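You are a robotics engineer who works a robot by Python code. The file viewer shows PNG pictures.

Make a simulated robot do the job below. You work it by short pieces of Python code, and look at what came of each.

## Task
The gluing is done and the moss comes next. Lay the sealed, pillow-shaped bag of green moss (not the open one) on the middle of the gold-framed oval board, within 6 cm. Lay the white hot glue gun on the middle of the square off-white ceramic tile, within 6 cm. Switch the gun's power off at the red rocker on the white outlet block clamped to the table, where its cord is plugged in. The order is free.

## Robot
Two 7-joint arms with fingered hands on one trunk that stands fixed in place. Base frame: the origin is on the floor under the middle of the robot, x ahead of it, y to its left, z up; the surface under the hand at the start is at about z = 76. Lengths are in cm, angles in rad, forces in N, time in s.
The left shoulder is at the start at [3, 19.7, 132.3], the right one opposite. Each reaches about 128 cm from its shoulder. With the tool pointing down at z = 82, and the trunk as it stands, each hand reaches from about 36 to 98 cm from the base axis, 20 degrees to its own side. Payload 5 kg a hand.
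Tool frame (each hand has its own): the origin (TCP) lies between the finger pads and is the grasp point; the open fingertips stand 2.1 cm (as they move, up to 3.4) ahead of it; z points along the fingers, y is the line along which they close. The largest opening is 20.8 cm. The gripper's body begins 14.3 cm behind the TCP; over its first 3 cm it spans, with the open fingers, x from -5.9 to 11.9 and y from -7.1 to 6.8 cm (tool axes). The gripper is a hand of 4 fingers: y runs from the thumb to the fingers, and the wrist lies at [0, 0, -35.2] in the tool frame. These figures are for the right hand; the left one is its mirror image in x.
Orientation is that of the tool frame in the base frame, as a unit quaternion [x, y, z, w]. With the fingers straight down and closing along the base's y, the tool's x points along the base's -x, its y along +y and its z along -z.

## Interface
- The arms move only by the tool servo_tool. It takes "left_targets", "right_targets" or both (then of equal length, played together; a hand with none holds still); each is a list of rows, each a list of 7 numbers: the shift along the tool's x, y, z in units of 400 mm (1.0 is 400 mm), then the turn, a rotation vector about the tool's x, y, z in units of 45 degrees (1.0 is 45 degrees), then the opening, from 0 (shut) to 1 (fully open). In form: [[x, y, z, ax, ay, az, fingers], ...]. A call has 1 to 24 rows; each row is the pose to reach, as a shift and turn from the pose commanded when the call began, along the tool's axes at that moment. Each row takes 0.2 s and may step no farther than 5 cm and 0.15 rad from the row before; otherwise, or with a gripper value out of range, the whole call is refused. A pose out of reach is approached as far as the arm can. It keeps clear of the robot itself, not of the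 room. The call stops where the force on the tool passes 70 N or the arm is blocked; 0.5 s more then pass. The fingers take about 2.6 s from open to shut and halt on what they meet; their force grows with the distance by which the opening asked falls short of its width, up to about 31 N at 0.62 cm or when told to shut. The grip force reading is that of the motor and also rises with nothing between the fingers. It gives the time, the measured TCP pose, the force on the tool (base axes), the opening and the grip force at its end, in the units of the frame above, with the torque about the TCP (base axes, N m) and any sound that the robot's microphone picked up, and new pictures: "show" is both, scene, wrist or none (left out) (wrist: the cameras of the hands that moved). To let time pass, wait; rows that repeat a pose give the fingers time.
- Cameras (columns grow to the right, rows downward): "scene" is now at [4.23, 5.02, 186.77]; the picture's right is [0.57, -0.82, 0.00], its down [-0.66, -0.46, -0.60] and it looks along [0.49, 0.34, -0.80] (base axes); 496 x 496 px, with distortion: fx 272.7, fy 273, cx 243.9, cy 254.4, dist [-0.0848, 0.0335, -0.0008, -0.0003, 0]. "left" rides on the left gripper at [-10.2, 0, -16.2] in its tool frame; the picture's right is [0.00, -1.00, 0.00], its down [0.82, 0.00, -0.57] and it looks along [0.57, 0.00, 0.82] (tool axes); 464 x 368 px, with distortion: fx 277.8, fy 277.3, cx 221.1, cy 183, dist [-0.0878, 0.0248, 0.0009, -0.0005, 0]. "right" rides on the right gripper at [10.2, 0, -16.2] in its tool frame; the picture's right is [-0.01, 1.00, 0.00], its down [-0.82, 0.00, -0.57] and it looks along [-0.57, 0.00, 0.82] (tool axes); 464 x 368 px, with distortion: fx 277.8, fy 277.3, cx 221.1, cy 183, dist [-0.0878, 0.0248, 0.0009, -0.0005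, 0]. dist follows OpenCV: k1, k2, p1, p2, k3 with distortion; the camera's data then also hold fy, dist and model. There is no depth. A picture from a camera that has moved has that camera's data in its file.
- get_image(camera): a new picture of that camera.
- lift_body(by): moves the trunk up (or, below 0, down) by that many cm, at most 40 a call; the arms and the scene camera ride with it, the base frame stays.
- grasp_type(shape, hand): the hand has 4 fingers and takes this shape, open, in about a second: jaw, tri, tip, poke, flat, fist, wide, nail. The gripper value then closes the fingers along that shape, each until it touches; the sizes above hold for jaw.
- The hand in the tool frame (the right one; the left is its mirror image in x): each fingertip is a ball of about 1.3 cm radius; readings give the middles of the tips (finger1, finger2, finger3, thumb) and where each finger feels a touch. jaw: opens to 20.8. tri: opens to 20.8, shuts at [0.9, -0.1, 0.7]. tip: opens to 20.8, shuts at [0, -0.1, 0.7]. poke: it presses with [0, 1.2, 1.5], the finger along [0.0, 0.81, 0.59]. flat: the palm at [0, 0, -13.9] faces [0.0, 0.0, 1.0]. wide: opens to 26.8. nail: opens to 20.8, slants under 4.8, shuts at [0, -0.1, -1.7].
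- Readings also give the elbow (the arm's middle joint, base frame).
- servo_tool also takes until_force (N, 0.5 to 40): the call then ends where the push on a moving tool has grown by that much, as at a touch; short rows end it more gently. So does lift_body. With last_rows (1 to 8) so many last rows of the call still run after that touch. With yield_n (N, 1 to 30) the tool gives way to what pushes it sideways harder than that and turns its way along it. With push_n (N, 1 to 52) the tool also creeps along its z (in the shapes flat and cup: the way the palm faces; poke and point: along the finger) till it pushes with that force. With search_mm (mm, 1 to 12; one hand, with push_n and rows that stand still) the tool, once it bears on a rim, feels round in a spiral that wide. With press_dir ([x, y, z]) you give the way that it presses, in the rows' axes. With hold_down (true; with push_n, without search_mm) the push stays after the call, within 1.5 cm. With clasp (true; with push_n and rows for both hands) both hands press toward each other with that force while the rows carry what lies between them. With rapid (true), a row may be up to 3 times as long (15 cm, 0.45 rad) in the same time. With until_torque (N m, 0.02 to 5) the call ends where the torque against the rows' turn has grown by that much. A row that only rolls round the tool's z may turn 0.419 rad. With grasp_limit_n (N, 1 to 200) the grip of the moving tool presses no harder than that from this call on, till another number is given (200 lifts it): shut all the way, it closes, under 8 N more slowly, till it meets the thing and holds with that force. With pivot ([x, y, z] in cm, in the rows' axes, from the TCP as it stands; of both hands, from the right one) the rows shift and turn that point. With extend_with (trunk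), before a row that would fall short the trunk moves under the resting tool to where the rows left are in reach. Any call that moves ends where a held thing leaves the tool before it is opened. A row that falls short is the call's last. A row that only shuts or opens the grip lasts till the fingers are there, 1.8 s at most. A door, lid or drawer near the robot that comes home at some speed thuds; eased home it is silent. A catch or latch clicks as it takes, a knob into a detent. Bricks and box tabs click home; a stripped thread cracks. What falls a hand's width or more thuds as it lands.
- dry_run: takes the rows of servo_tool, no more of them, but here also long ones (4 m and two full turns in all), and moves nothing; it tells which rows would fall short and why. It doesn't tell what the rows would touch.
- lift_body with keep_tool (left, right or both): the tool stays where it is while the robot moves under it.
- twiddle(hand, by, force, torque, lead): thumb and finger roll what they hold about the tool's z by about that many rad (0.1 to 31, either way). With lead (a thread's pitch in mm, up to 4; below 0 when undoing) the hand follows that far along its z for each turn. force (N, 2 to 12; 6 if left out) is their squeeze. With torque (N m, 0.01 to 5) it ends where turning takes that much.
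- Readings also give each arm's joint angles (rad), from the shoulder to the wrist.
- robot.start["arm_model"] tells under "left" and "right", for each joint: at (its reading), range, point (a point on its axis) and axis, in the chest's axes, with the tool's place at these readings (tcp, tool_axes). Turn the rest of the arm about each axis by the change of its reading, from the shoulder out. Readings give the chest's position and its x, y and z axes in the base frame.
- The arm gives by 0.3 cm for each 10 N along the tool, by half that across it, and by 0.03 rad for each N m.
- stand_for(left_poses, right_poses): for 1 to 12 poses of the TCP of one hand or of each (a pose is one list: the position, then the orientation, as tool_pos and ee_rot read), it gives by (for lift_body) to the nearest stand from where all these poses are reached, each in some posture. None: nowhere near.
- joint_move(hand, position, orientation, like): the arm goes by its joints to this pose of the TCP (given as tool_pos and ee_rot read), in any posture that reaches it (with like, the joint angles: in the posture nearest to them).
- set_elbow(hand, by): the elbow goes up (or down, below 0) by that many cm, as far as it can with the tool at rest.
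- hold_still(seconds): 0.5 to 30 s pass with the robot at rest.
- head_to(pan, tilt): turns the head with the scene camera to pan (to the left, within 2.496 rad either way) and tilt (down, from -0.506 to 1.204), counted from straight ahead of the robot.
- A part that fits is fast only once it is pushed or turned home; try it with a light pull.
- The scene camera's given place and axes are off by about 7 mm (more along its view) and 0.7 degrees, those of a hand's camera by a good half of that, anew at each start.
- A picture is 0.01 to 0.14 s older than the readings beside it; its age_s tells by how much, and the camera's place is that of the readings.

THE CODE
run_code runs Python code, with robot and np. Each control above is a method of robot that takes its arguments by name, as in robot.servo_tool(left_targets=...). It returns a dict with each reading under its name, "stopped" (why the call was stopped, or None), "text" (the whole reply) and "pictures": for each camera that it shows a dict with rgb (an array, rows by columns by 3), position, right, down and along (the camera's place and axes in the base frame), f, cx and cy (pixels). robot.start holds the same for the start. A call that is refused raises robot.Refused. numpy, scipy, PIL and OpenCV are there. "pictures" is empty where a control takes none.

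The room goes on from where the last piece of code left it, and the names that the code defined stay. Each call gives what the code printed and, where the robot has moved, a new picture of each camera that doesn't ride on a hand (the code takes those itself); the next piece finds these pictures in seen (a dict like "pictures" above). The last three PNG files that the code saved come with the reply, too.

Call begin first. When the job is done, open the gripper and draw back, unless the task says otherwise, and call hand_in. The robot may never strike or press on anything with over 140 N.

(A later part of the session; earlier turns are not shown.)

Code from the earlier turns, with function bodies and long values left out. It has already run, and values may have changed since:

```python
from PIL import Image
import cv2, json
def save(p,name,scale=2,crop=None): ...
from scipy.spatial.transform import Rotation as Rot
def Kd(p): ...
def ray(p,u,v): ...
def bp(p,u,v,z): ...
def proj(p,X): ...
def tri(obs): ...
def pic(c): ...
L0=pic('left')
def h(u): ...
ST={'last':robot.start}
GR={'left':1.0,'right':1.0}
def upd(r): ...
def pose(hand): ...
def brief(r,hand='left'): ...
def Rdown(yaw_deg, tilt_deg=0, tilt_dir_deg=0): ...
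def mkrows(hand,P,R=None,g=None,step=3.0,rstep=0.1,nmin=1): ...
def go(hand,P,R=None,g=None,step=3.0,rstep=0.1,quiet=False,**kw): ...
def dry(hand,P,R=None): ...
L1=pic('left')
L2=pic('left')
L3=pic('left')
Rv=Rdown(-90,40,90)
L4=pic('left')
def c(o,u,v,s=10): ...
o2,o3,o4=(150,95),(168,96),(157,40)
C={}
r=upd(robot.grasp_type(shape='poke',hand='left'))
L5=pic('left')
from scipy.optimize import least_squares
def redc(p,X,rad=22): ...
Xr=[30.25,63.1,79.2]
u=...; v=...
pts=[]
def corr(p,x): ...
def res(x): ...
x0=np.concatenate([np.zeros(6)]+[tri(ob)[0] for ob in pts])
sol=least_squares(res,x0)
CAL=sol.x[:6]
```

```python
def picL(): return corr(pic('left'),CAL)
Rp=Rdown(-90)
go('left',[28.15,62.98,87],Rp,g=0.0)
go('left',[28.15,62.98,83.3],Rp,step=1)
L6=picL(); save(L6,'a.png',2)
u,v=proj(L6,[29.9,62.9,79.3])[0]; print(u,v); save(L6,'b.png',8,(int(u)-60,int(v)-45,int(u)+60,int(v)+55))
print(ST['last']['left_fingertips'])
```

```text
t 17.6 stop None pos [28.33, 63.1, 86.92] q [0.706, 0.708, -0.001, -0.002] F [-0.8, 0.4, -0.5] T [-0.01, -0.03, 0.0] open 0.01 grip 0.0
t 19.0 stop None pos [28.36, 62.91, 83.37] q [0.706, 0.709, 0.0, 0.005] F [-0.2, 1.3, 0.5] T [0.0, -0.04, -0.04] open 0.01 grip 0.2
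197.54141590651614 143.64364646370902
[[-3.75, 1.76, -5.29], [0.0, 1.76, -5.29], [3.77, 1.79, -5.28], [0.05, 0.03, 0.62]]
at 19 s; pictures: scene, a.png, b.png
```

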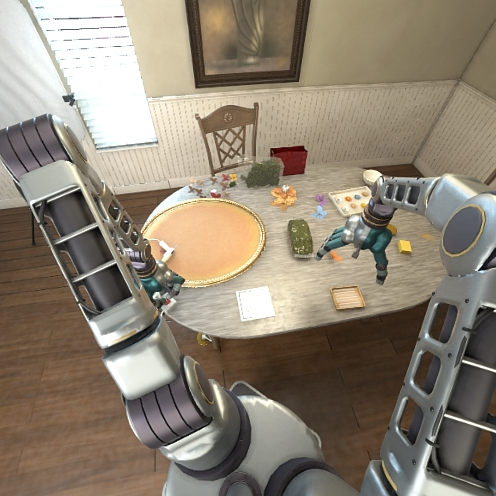

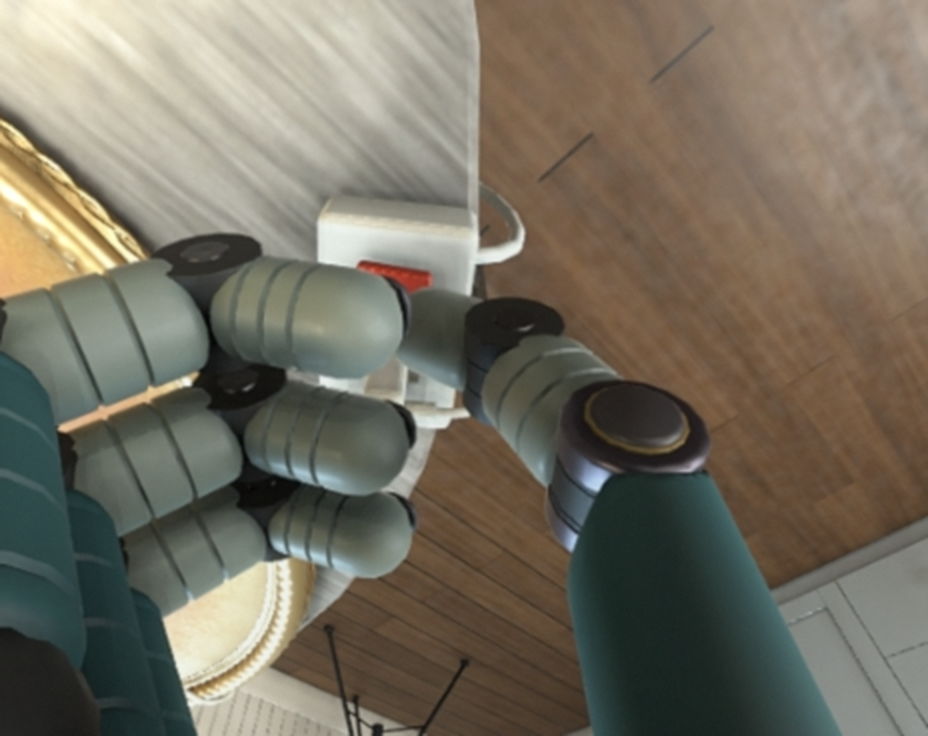

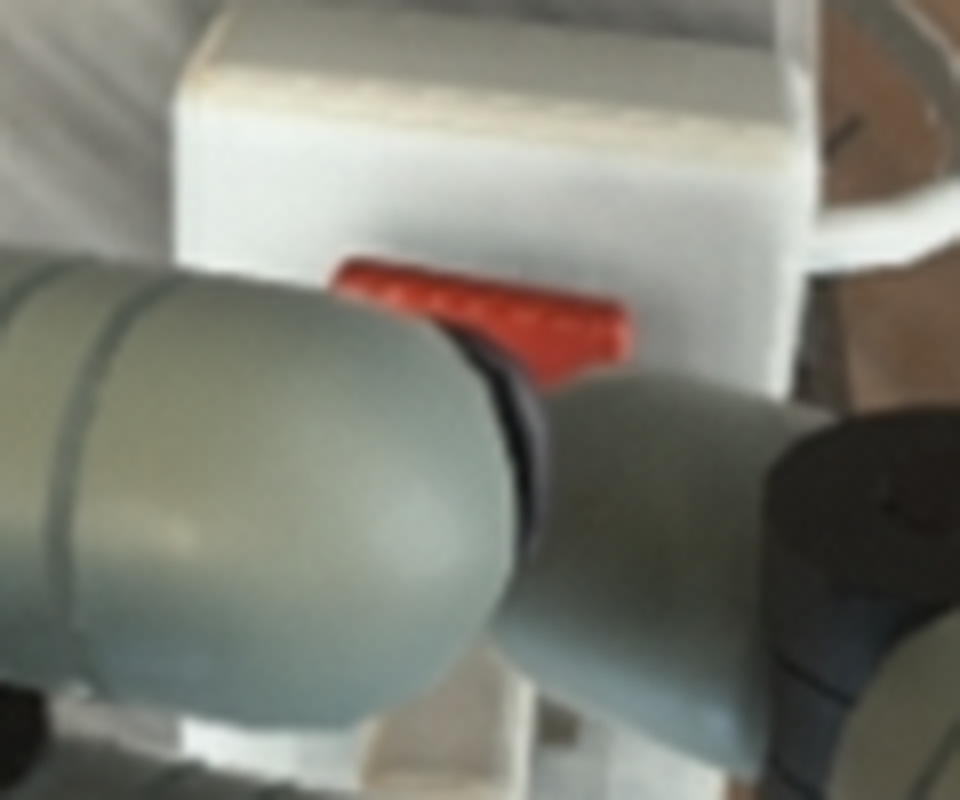

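```python
r=go('left',[28.9,62.98,82.4],Rp,step=0.5)
p,R=pose('left'); print('thumb',p+R.apply(r['left_fingertips'][3]))
```

```text
t 20.7 stop None pos [28.8, 63.05, 82.4] q [0.709, 0.705, 0.001, 0.0] F [-0.1, -0.3, 0.4] T [-0.02, 0.0, -0.01] open 0.01 grip 0.1
thumb [28.83 63.1  81.78]
at 21 s; pictures: scene
```

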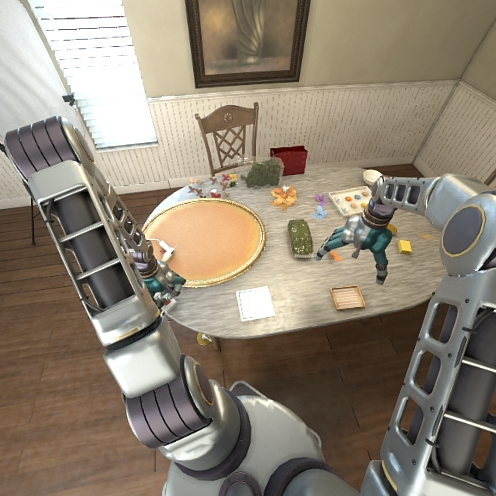

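```python
p,R=pose('left')
r=go('left',[p[0],p[1],80.6],R,step=0.1,until_force=6); print(r['text'])
```

```text
t 23.1 stop stopped in row 9 (left hand): the force on the tool changed by as much as was asked; the commanded pose now lies on the row's line, as far along as the tool got pos [28.57, 63.0, 81.82] q [0.709, 0.705, 0.001, 0.0] F [0.3, -0.1, 1.3] T [0.02, 0.01, -0.01] open 0.01 grip 0.1
   left_touch [None, None, None, [-0.92, 0.53, 2.47]]
time: 23.1
left_tool_pos: [28.57, 63.0, 81.82]
left_ee_rot: [0.709, 0.705, 0.001, 0.0]
left_contact_force: [0.3, -0.1, 1.3]
left_ft_torque: [0.02, 0.01, -0.01]
left_opening: 0.01
left_grasp_force: 0.1
left_shape: poke
left_fingertips: [[-3.75, 1.76, -5.29], [0.0, 1.76, -5.29], [3.77, 1.79, -5.28], [0.05, 0.03, 0.62]]
left_touch: [-, -, -, [-0.92, 0.53, 2.47]]
left_joint angles: [0.969, 0.55, -0.113, 2.133, -0.621, 0.183, -0.466]
left_elbow: [19.0, 55.64, 160.04]
right_tool_pos: [75.13, 4.56, 103.53]
right_ee_rot: [-0.001, 1.0, -0.002, -0.001]
right_contact_force: [0.1, 0.1, -0.5]
right_ft_torque: [-0.02, 0.02, 0.01]
right_opening: 20.77
right_grasp_force: 0.1
right_shape: jaw
right_fingertips: [[3.67, 11.61, 0.91], [0.01, 11.58, 0.89], [-3.65, 11.58, 0.91], [0.02, -11.87, 0.62]]
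right_joint angles: [-0.492, 0.941, -0.257, 1.4, -0.155, 0.935, -1.145]
right_elbow: [39.8, -10.81, 162.26]
left joints allow a turn about the tool's z of: [3.142, -5.236]
trunk travel left (down, up): [-17.5, 31.5]
chest position: [0.48, 0.45, 132.03]
chest axes: [[1.0, -0.0001, -0.0034], [0.0001, 1.0, -0.0025], [0.0034, 0.0025, 1.0]]
head pan, tilt: [0.607, 0.92]
heard: click
stopped in row 9 (left hand): the force on the tool changed by as much as was asked; the commanded pose now lies on the row's line, as far along as the tool got
at 23 s; pictures: scene
```

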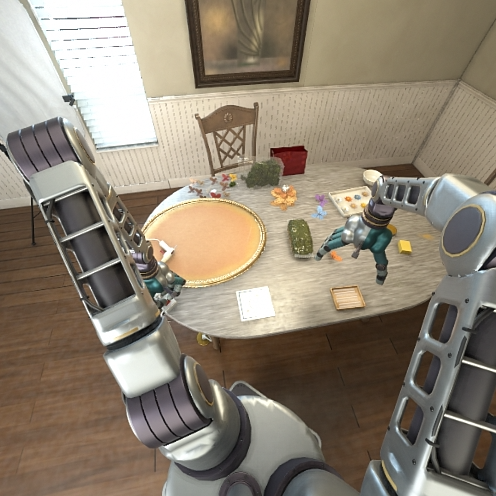

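```python
def brief(r,hand='left'):
    print('t',r['time'],'stop',r['stopped'],'pos',r[hand+'_tool_pos'],'q',r[hand+'_ee_rot'],'F',r[hand+'_contact_force'],'T',r[hand+'_ft_torque'],'open',r[hand+'_opening'],'grip',r[hand+'_grasp_force'])
    for l in r['text'].split('\n'):
        if l.startswith('heard') or l.startswith(hand+'_touch') or 'short' in l: print('   ',l)
p,R=pose('left')
go('left',[p[0],p[1],85],R,step=0.7)
go('left',[30,60,95],Rp)
r=upd(robot.grasp_type(shape='jaw',hand='left')); GR['left']=1.0; brief(r)
go('left',[29,62,88],Rv,g=1.0); L7=picL(); save(L7,'a.png',2)
u,v=proj(L7,[29.9,63.3,80])[0]; save(L7,'b.png',10,(int(u)-50,int(v)-45,int(u)+50,int(v)+35))
```

```text
t 24.4 stop None pos [28.57, 62.99, 85.21] q [0.709, 0.705, 0.001, 0.0] F [-0.1, 0.9, 0.2] T [-0.04, -0.02, -0.02] open 0.01 grip 0.1
t 25.7 stop None pos [30.13, 60.15, 95.17] q [0.707, 0.708, 0.003, -0.003] F [-1.2, -0.7, -0.8] T [0.03, 0.02, 0.0] open 0.01 grip 0.2
t 26.6 stop None pos [30.06, 60.17, 94.9] q [0.706, 0.708, 0.0, -0.003] F [-0.4, -0.5, 0.2] T [0.0, -0.01, 0.03] open 20.59 grip 0.1
t 28.9 stop None pos [29.17, 61.83, 87.88] q [0.665, 0.665, 0.242, -0.239] F [-0.3, 1.0, -1.2] T [0.05, 0.02, -0.01] open 20.77 grip 0.0
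at 29 s; pictures: scene, a.png, b.png
```

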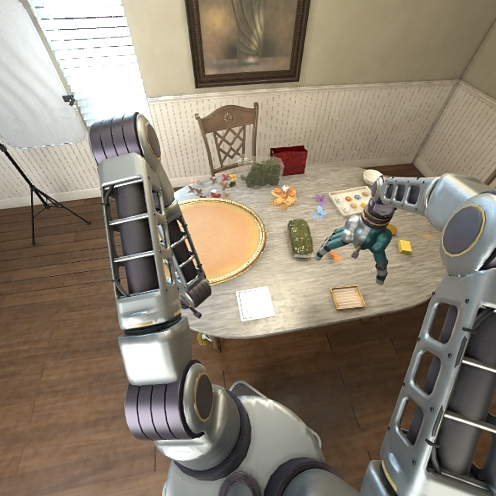

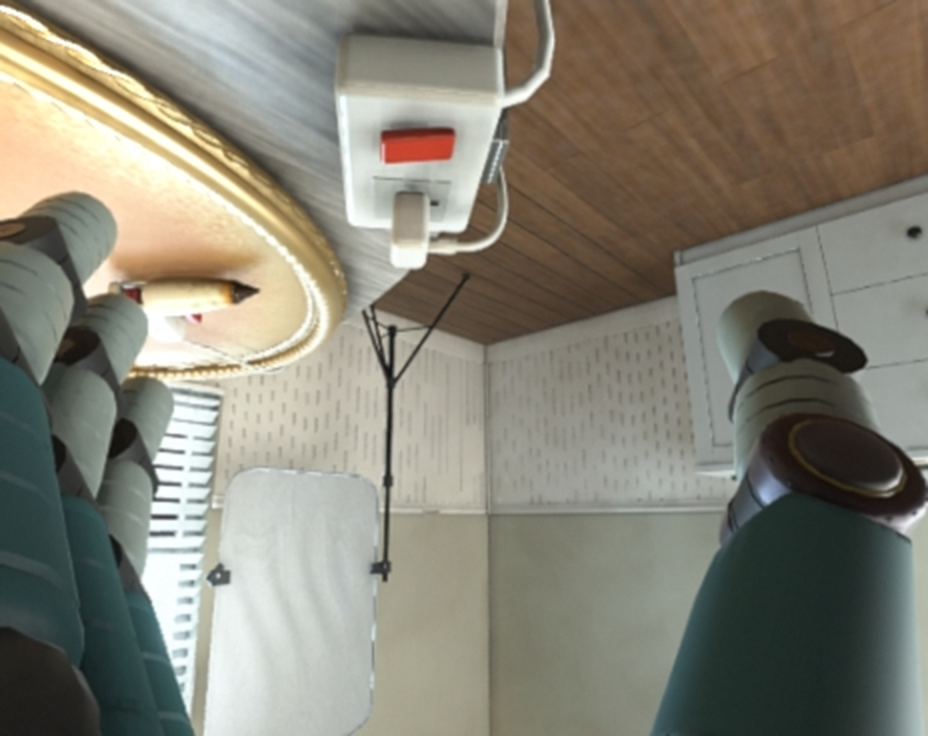

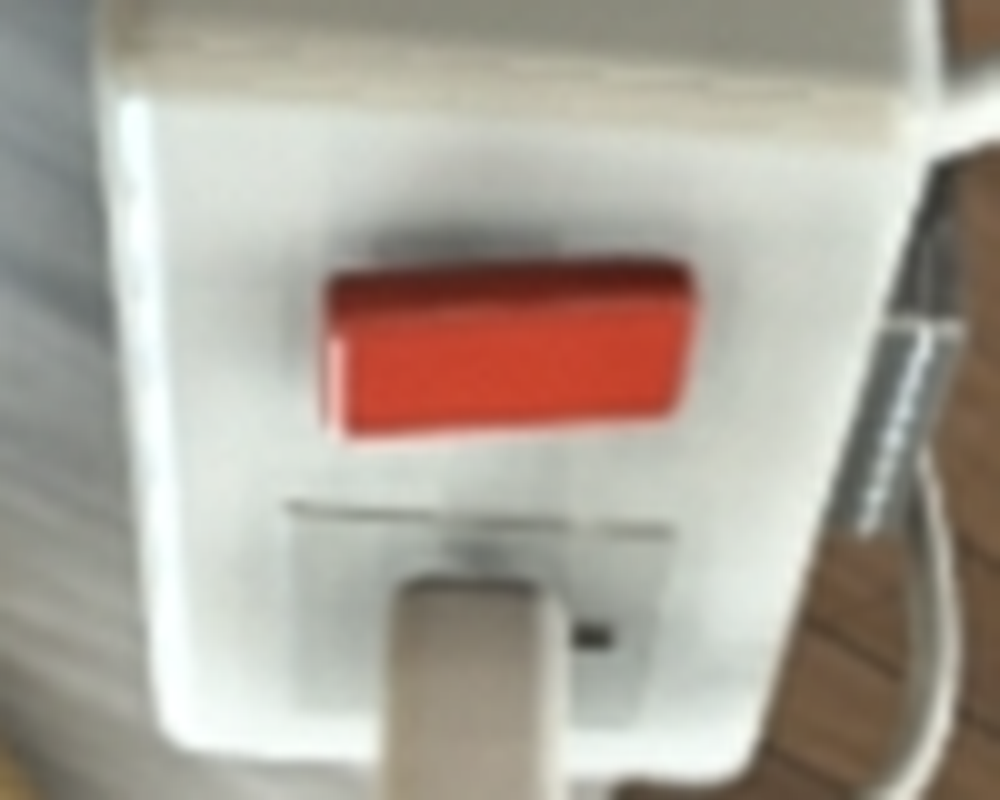

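```python
go('left',[29,62,100],Rdown(-90))
dry('left',[16,85,100],Rdown(-175))
```

```text
t 31.3 stop None pos [29.12, 61.95, 100.14] q [0.707, 0.707, 0.0, -0.005] F [-0.1, -0.3, -0.1] T [0.03, -0.01, -0.03] open 20.77 grip 0.1
every row is in reach
left fingertips at the last pose, as now bent (base frame): [[13.2, 73.0, 98.9], [16.9, 73.5, 98.9], [20.6, 73.7, 98.9], [14.8, 96.9, 99.1]]
at 31 s; pictures: scene
```

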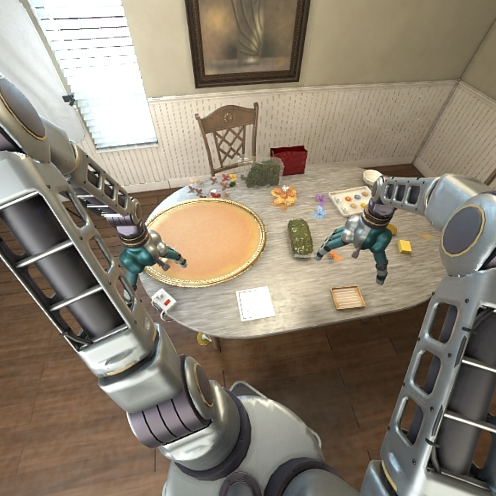

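```python
go('left',[16,85,100],Rdown(-175)); L8=picL(); save(L8,'a.png',2)
go('left',[12,92,90],Rdown(-195)); L9=picL(); save(L9,'b.png',2)
print(ST['last']['left_joint angles'])
```

```text
t 34.9 stop None pos [15.96, 84.78, 99.82] q [0.999, 0.043, 0.002, 0.004] F [-0.9, 0.5, 0.5] T [0.01, 0.03, -0.01] open 20.77 grip 0.1
t 36.5 stop None pos [11.81, 92.39, 90.02] q [0.991, -0.13, 0.001, 0.0] F [-0.2, 0.0, 0.4] T [0.04, 0.0, -0.01] open 20.77 grip 0.1
[1.777, 0.642, 0.485, 1.508, -0.494, 0.745, -2.946]
at 37 s; pictures: scene, a.png, b.png
```

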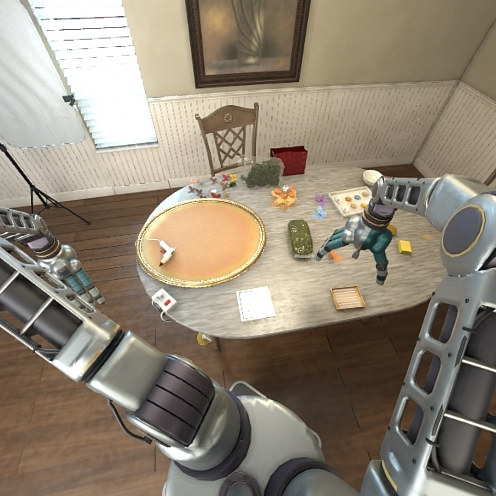

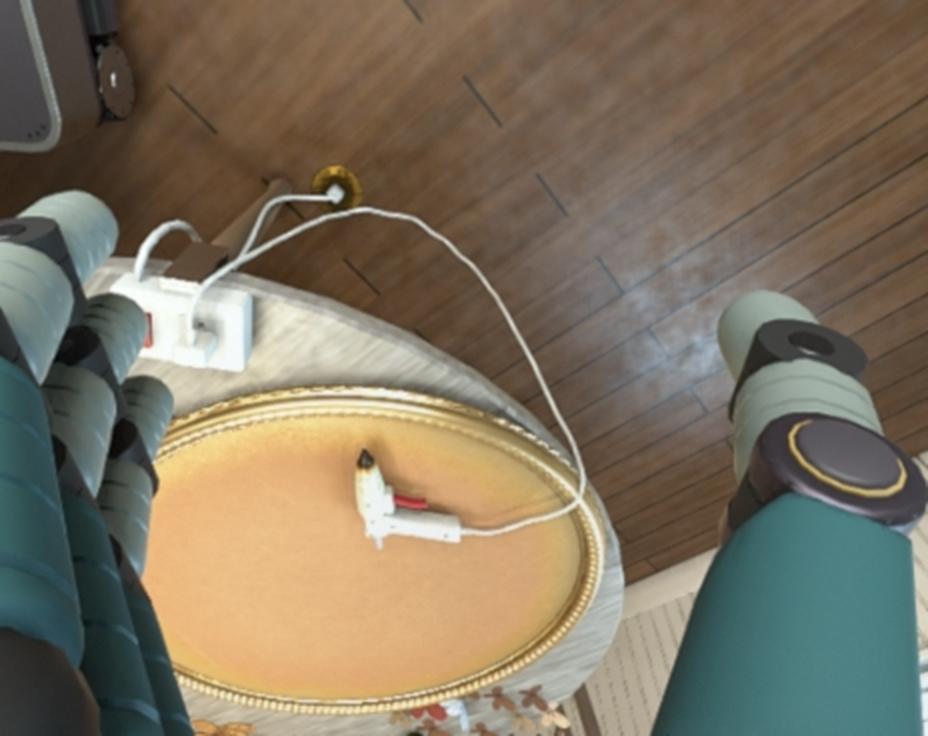

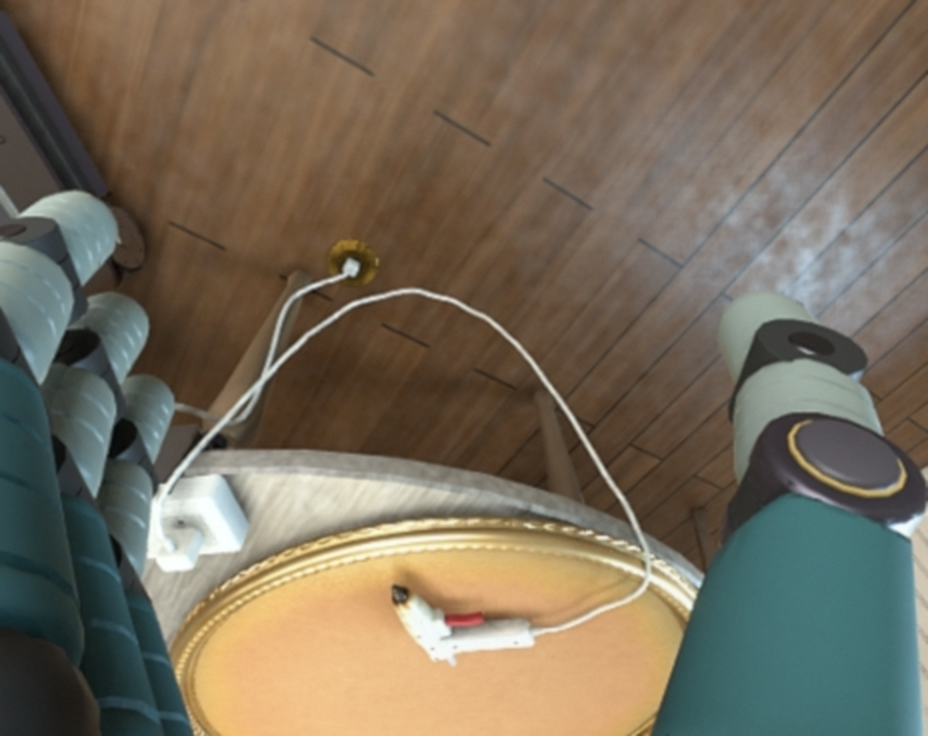

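```python
S1=pic('scene')
def ortho(p,x0,x1,y0,y1,z,s=10,grid=5,name=None):
    # picture: up = +x, left = +y
    W=int((y1-y0)*s);H=int((x1-x0)*s)
    xx,yy=np.meshgrid(x1-(np.arange(H)+.5)/s,y1-(np.arange(W)+.5)/s,indexing='ij')
    P=np.stack([xx.ravel(),yy.ravel(),np.full(xx.size,z)],1)
    X=P-np.array(p['position']); cz=X@np.array(p['along']); a=X@np.array(p['right'])/cz; b=X@np.array(p['down'])/cz
    k1,k2,p1,p2,k3=p['dist']; r2=a*a+b*b; f=1+k1*r2+k2*r2*r2
    u=p['f']*(a*f+2*p1*a*b+p2*(r2+2*a*a))+p['cx']; v=p['fy']*(b*f+p1*(r2+2*b*b)+2*p2*a*b)+p['cy']
    u[cz<0]=-10
    im=cv2.remap(p['rgb'],u.reshape(H,W).astype(np.float32),v.reshape(H,W).astype(np.float32),cv2.INTER_CUBIC)
    ov=im.copy()
    if grid:
        for x in np.arange(np.ceil(x0/grid)*grid,x1,grid):
            r=int((x1-x)*s); cv2.line(ov,(0,r),(W,r),(0,0,255),1)
        for y in np.arange(np.ceil(y0/grid)*grid,y1,grid):
            r=int((y1-y)*s); cv2.line(ov,(r,0),(r,H),(0,0,255),1)
        im=cv2.addWeighted(im,0.7,ov,0.3,0)
        for x in np.arange(np.ceil(x0/grid)*grid,x1,grid): cv2.putText(im,'%g'%x,(2,int((x1-x)*s)-2),0,0.4,(0,0,200),1)
        for y in np.arange(np.ceil(y0/grid)*grid,y1,grid): cv2.putText(im,'%g'%y,(int((y1-y)*s)+2,12),0,0.4,(0,0,200),1)
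    if name: Image.fromarray(im).save(name)
    return im
ortho(S1,20,125,10,115,78,9,10,'a.png')
ortho(L1,38,62,74,104,79,30,2,'b.png')
ortho(L8,20,110,35,115,78,10,10,'c.png')
for n,a,b,d in [('screw handle',(397,249),(416,125),None),('screw mid',(568,285),(503,144),None),('screw back',(627,243),(538,124),None),('screw barrel',(649,395),(537,201),None),('stick',(597,130),(527,67),None),('trig',(490,358),(453,179),None)]:
    print(n,tri([(corr(L0,CAL),*c((40,0),*a,5)),(corr(L1,CAL),h(b[0]),h(b[1]))]))
print('cord low',tri([(L8,h(372),h(210)),(L9,h(410),h(290))]))
```

```text
screw handle (array([52.9 , 89.02, 79.28]), [0.04815466632609259, 0.04815466632608857])
screw mid (array([51.74, 83.47, 79.4 ]), [0.009618562335690854, 0.009618562335700201])
screw back (array([53.04, 81.36, 79.58]), [0.01577311074792487, 0.015773110747930866])
screw barrel (array([48.21, 81.04, 79.94]), [0.04670897931443363, 0.046708979314450456])
stick (array([56.26, 82.17, 78.61]), [0.056712756790891015, 0.05671275679088681])
trig (array([49.25, 86.63, 78.66]), [0.01612109706021101, 0.01612109706019921])
cord low (array([43.32, 76.37, 16.85]), [2.2889209480112553, 2.2889209480112496])
at 37 s; pictures: a.png, b.png, c.png
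```

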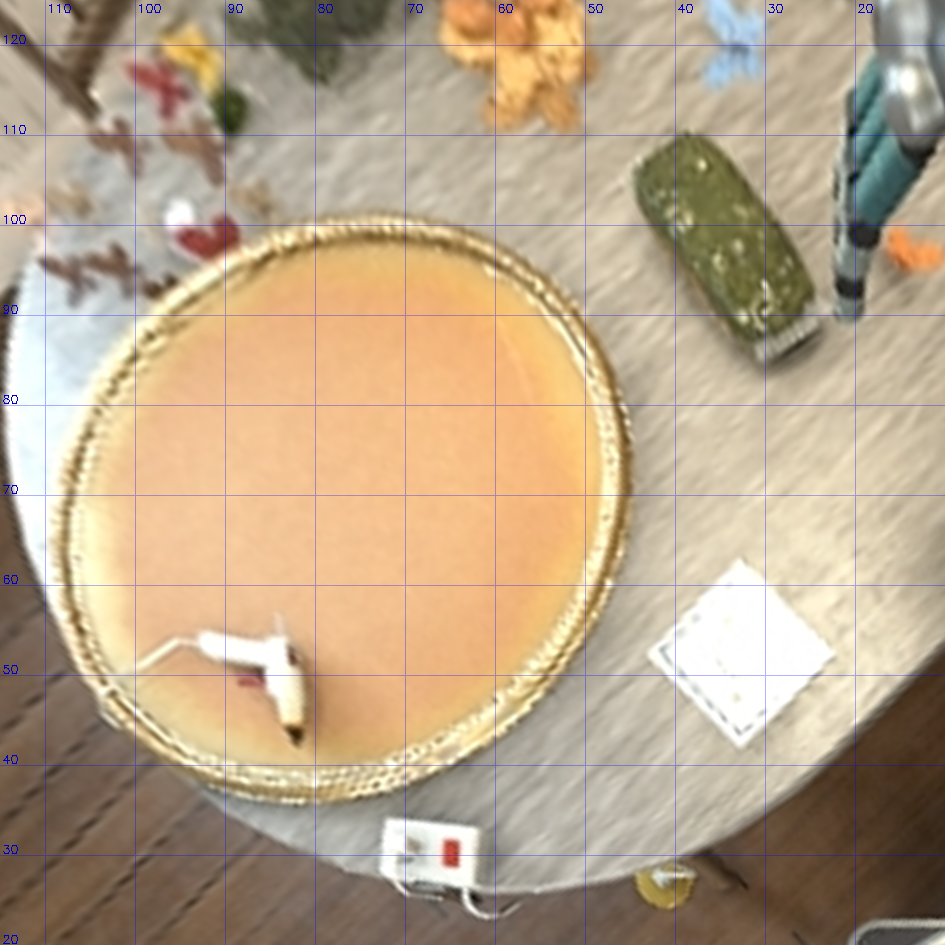

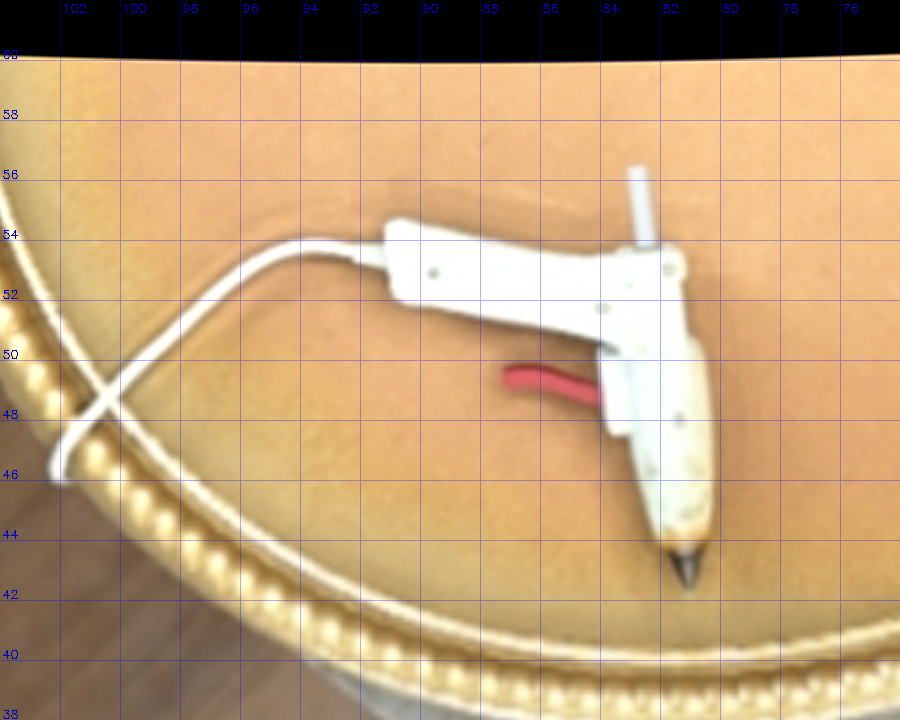

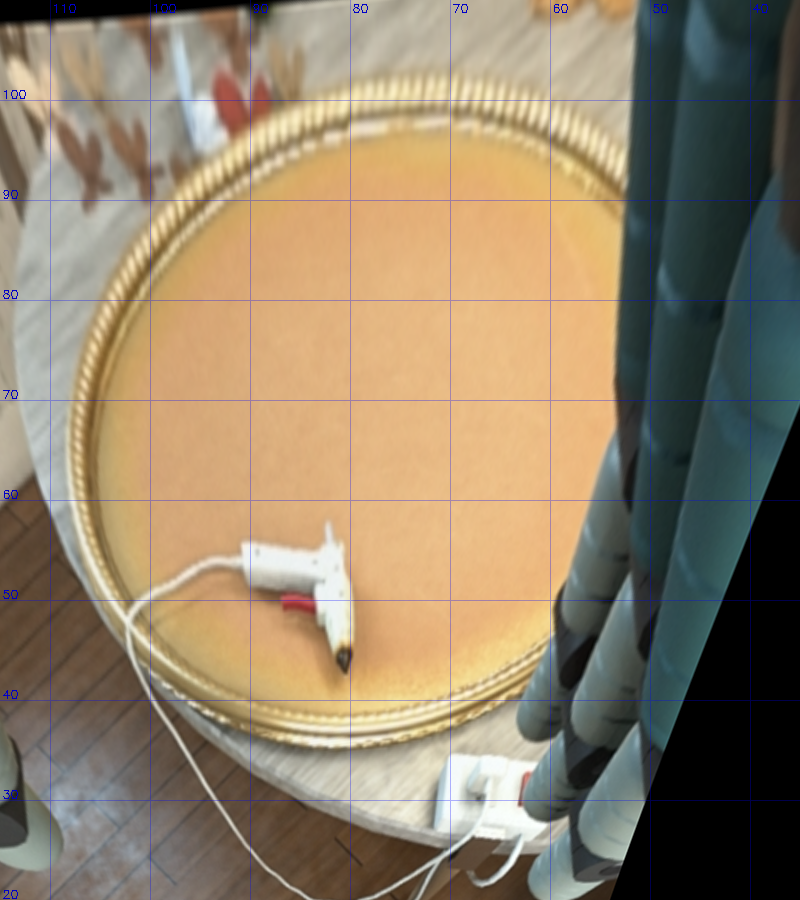

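```python
go('left',[18,86,100],Rdown(-150))
go('left',[52.5,88,95],Rdown(-100))
LG=picL(); save(LG,'a.png',2)
r=upd(robot.grasp_type(shape='tri',hand='left')); brief(r); print(r['left_fingertips'])
def grip(hand,g,n=2,**kw):
    r=upd(robot.servo_tool(**{hand+'_targets':[[0,0,0,0,0,0,float(g)]]*n},**kw)); GR[hand]=g; return r
for g in (0.5,0.3,0.2,0.12,0.3):
    r=grip('left',g,4); print(g,r['left_opening'],r['left_fingertips'])
LG2=picL(); save(LG2,'b.png',2)
ortho(LG,38,62,74,104,79,30,2,'c.png');
```

```text
t 38.9 stop None pos [18.04, 85.94, 99.99] q [0.966, 0.259, -0.001, -0.001] F [-0.8, -0.5, 0.1] T [0.01, -0.04, 0.01] open 20.77 grip 0.1
t 41.9 stop None pos [52.41, 87.87, 95.13] q [0.766, 0.643, -0.001, -0.001] F [-0.4, -0.3, 0.3] T [0.05, -0.02, -0.02] open 20.77 grip 0.0
t 42.8 stop None pos [52.64, 87.91, 95.19] q [0.766, 0.643, 0.0, 0.0] F [-0.2, -0.3, -1.4] T [0.03, 0.02, 0.01] open 20.77 grip 0.1
[[-3.65, 11.74, 0.91], [0.02, 11.63, 0.88], [3.7, 16.21, -1.82], [-0.02, -11.99, 0.56]]
0.5 10.39 [[-3.72, 6.39, 0.79], [0.02, 6.54, 0.79], [3.71, 16.38, -1.87], [0.05, -6.73, 0.55]]
0.3 6.17 [[-3.68, 4.46, 0.76], [0.01, 4.43, 0.92], [3.71, 16.38, -1.87], [0.01, -4.63, 0.47]]
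0.2 4.06 [[-3.69, 3.27, 0.79], [-0.02, 3.27, 0.82], [3.66, 16.23, -1.98], [-0.05, -3.58, 0.68]]
0.12 2.43 [[-3.67, 2.46, 0.86], [0.0, 2.53, 0.76], [3.69, 16.42, -1.98], [0.07, -2.84, 0.59]]
0.3 6.11 [[-3.77, 4.38, 0.92], [0.04, 4.33, 0.82], [3.69, 16.42, -1.98], [-0.04, -4.65, 0.56]]
at 53 s; pictures: scene, a.png, b.png, c.png
```

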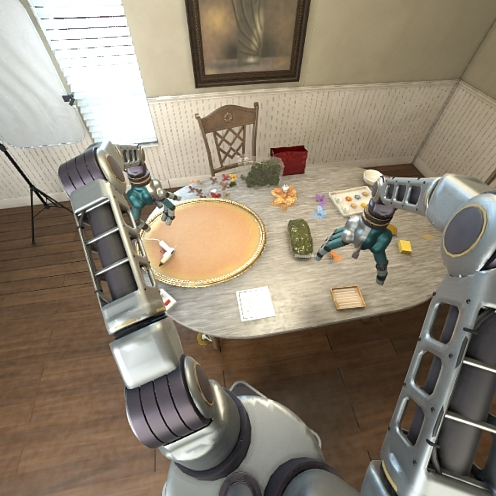

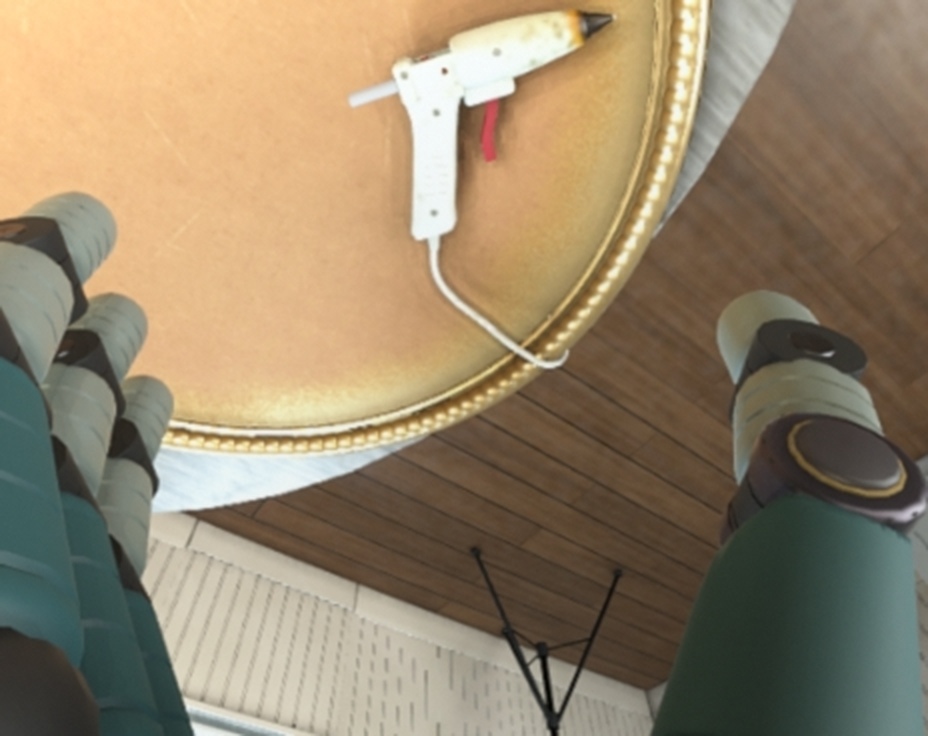

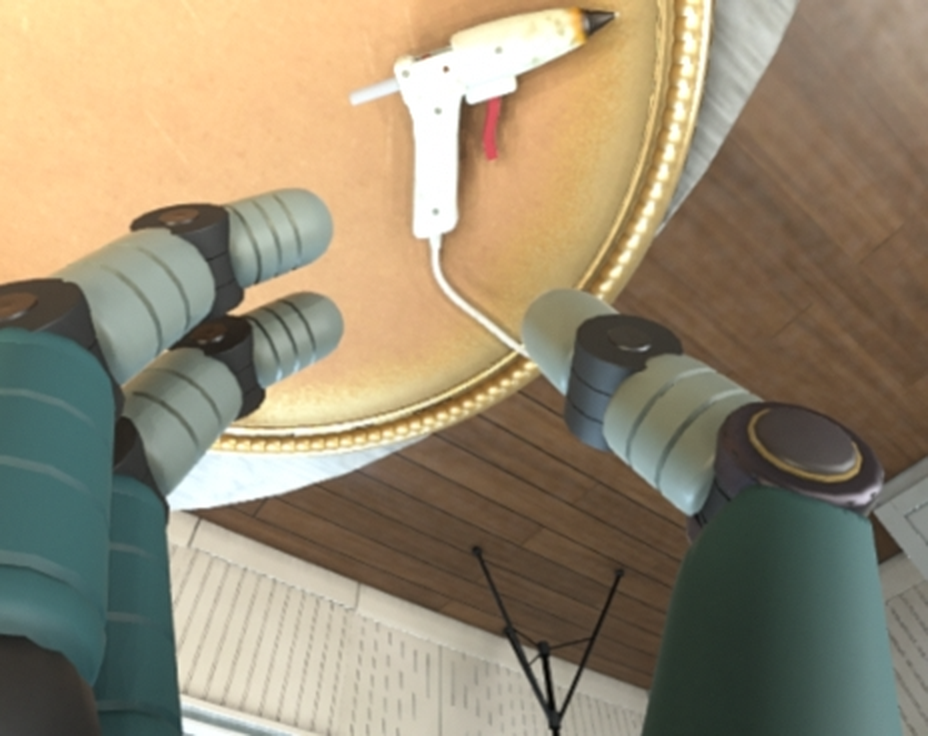

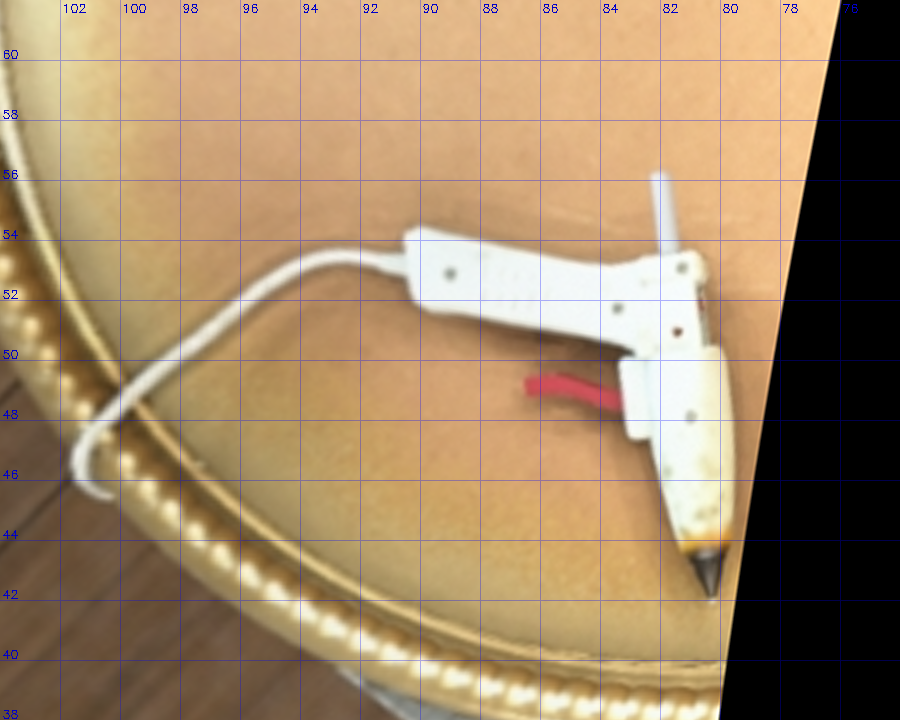

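```python
Rg=Rdown(-100)
go('left',[52.75,88.5,86],Rg,g=0.25)
r=go('left',[52.75,88.5,82.5],Rg,step=1)
LG3=picL(); 
p,R=pose('left')
im=LG3['rgb'].copy(); im=cv2.resize(im,None,fx=3,fy=3,interpolation=cv2.INTER_CUBIC)
for t in r['left_fingertips']:
    X=p+R.apply(t); print(X); X[2]=78.5
    cir=proj(LG3,[X+1.3*np.array([np.cos(a),np.sin(a),0]) for a in np.linspace(0,6.3,30)])
    cv2.polylines(im,[((cir+.5)*3).astype(np.int32)],True,(0,0,255),1)
Image.fromarray(im[100:800,250:1100]).save('a.png')
```

```text
t 54.0 stop None pos [52.82, 88.57, 85.73] q [0.766, 0.643, 0.0, 0.0] F [0.2, 0.6, -0.7] T [0.05, 0.01, -0.02] open 5.15 grip 0.1
t 55.2 stop None pos [52.67, 88.44, 82.43] q [0.766, 0.643, 0.0, -0.001] F [0.0, 0.5, -0.1] T [-0.04, 0.0, -0.01] open 5.15 grip 0.0
[55.77 84.12 81.62]
[56.44 87.74 81.6 ]
[69.48 89.23 84.39]
[48.62 89.13 81.98]
at 55 s; pictures: scene, a.png
```

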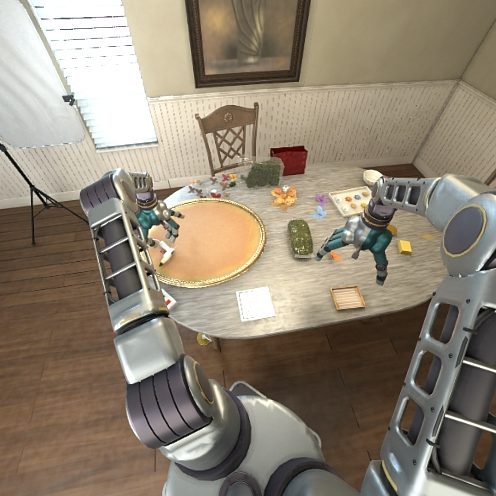

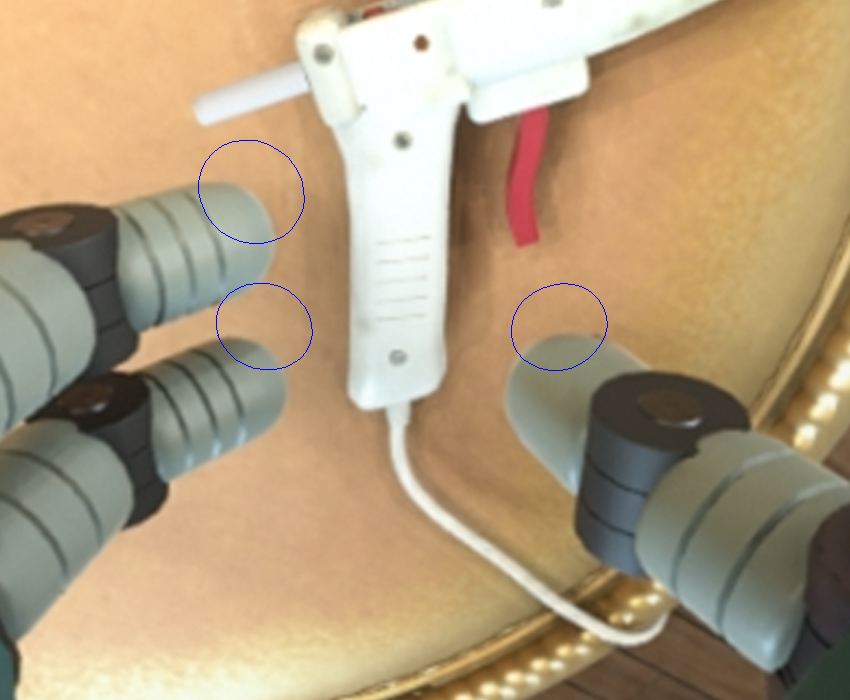

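```python
r=go('left',[52.75,88.35,80.4],Rg,step=0.7,until_force=3)
if not r['stopped']:
    r=go('left',[52.75,88.35,78.4],Rg,step=0.1,until_force=2.5)
LG4=picL(); save(LG4,'a.png',2)
```

```text
t 56.6 stop None pos [52.69, 88.33, 80.49] q [0.766, 0.643, 0.0, 0.0] F [0.6, 0.4, 0.1] T [0.01, -0.01, -0.01] open 5.15 grip 0.0
t 59.9 stop stopped in row 14 (left hand): the force on the tool changed by as much as was asked; the commanded pose now lies on the row's line, as far along as the tool got pos [52.62, 88.56, 79.2] q [0.766, 0.643, 0.001, 0.001] F [0.1, 0.6, 1.4] T [-0.04, -0.05, 0.01] open 5.19 grip 0.1
    left_touch: [[-3.65, 3.65, 2.38], [0.12, 3.61, 2.45], -, -]
at 60 s; pictures: scene, a.png
```

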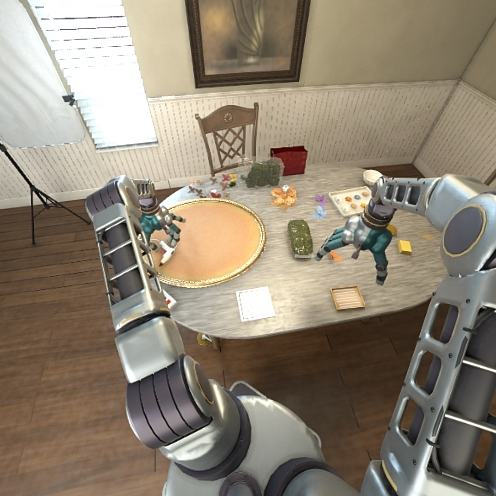

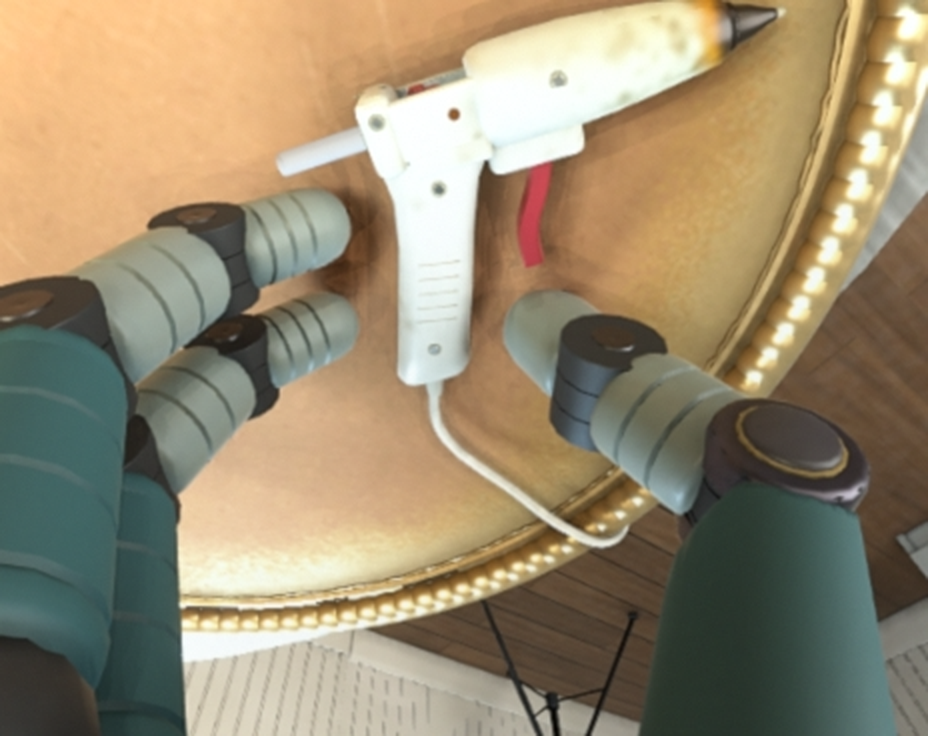

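```python
p,R=pose('left')
go('left',p+[0,-0.1,0.15],R)
r=upd(robot.servo_tool(left_targets=[[0,0,0,0,0,0,g] for g in (0.2,0.15,0.1,0.0,0.0,0.0)],grasp_limit_n=20)); GR['left']=0.0; brief(r); print(r['left_fingertips'])
LG5=picL(); save(LG5,'a.png',2)
```

```text
t 60.6 stop None pos [52.62, 88.38, 79.33] q [0.766, 0.643, 0.0, 0.0] F [0.6, 0.4, -0.6] T [-0.04, 0.02, 0.0] open 5.23 grip 0.1
t 64.4 stop None pos [52.79, 88.25, 79.4] q [0.766, 0.643, 0.001, -0.001] F [-0.1, 0.0, 0.2] T [0.05, 0.02, 0.04] open 2.37 grip 19.5
    left_touch: [[-3.82, 0.86, 0.79], [0.11, 1.27, 0.85], -, [-0.13, -1.2, 0.68]]
[[-3.69, 2.0, 0.7], [0.04, 2.3, 0.75], [3.71, 12.39, 0.61], [-0.07, -2.36, 0.42]]
at 64 s; pictures: scene, a.png
```

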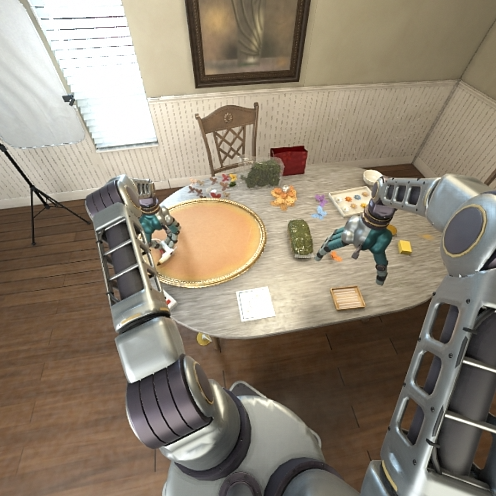

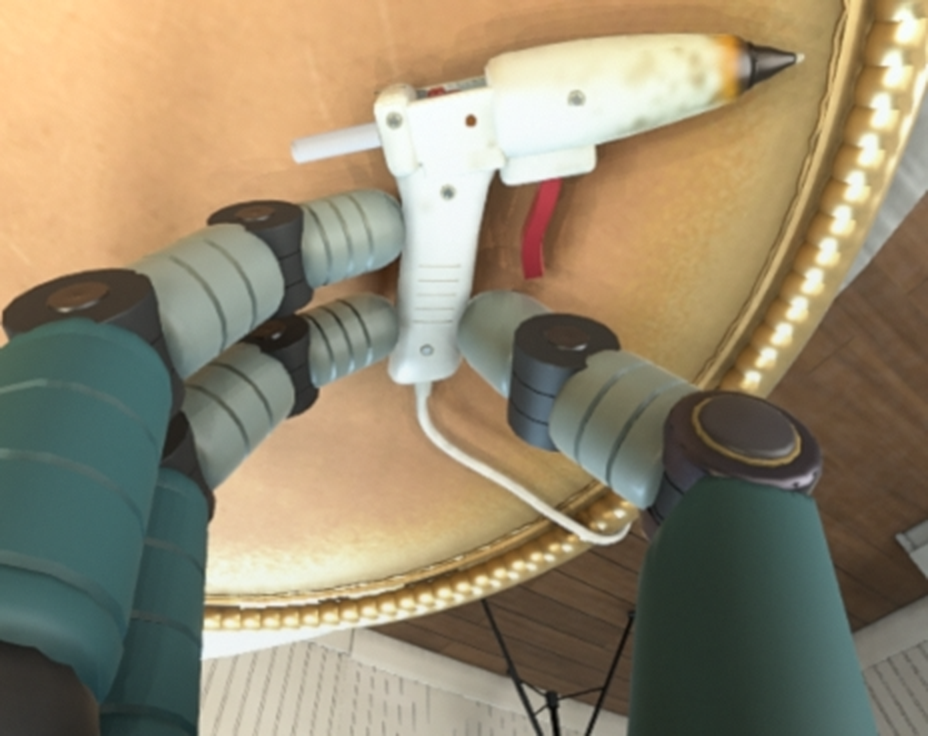

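```python
PG,RG=pose('left')
r=go('left',PG+[0,0,2.5],RG,step=0.4); print(r['left_fingertips'])
LG6=picL(); save(LG6,'a.png',2)
r=upd(robot.hold_still(seconds=1)); brief(r)
LG7=picL(); save(LG7,'b.png',2)
```

```text
t 66.4 stop None pos [52.78, 88.3, 82.03] q [0.766, 0.643, 0.001, -0.001] F [-0.2, -0.4, -0.4] T [-0.02, 0.0, 0.03] open 2.37 grip 19.4
    left_touch: [[-3.75, 0.88, 0.76], [0.05, 1.26, 0.9], -, [-0.11, -1.23, 0.69]]
[[-3.69, 2.0, 0.7], [0.04, 2.3, 0.75], [3.71, 12.39, 0.61], [-0.07, -2.36, 0.42]]
t 67.4 stop None pos [52.75, 88.31, 82.01] q [0.766, 0.643, 0.001, -0.001] F [-0.1, 0.4, -0.5] T [0.02, -0.04, 0.01] open 2.37 grip 20.1
    left_touch: [[-3.81, 0.89, 0.89], [0.1, 1.28, 0.83], -, [-0.09, -1.21, 0.63]]
at 67 s; pictures: scene, a.png, b.png
```

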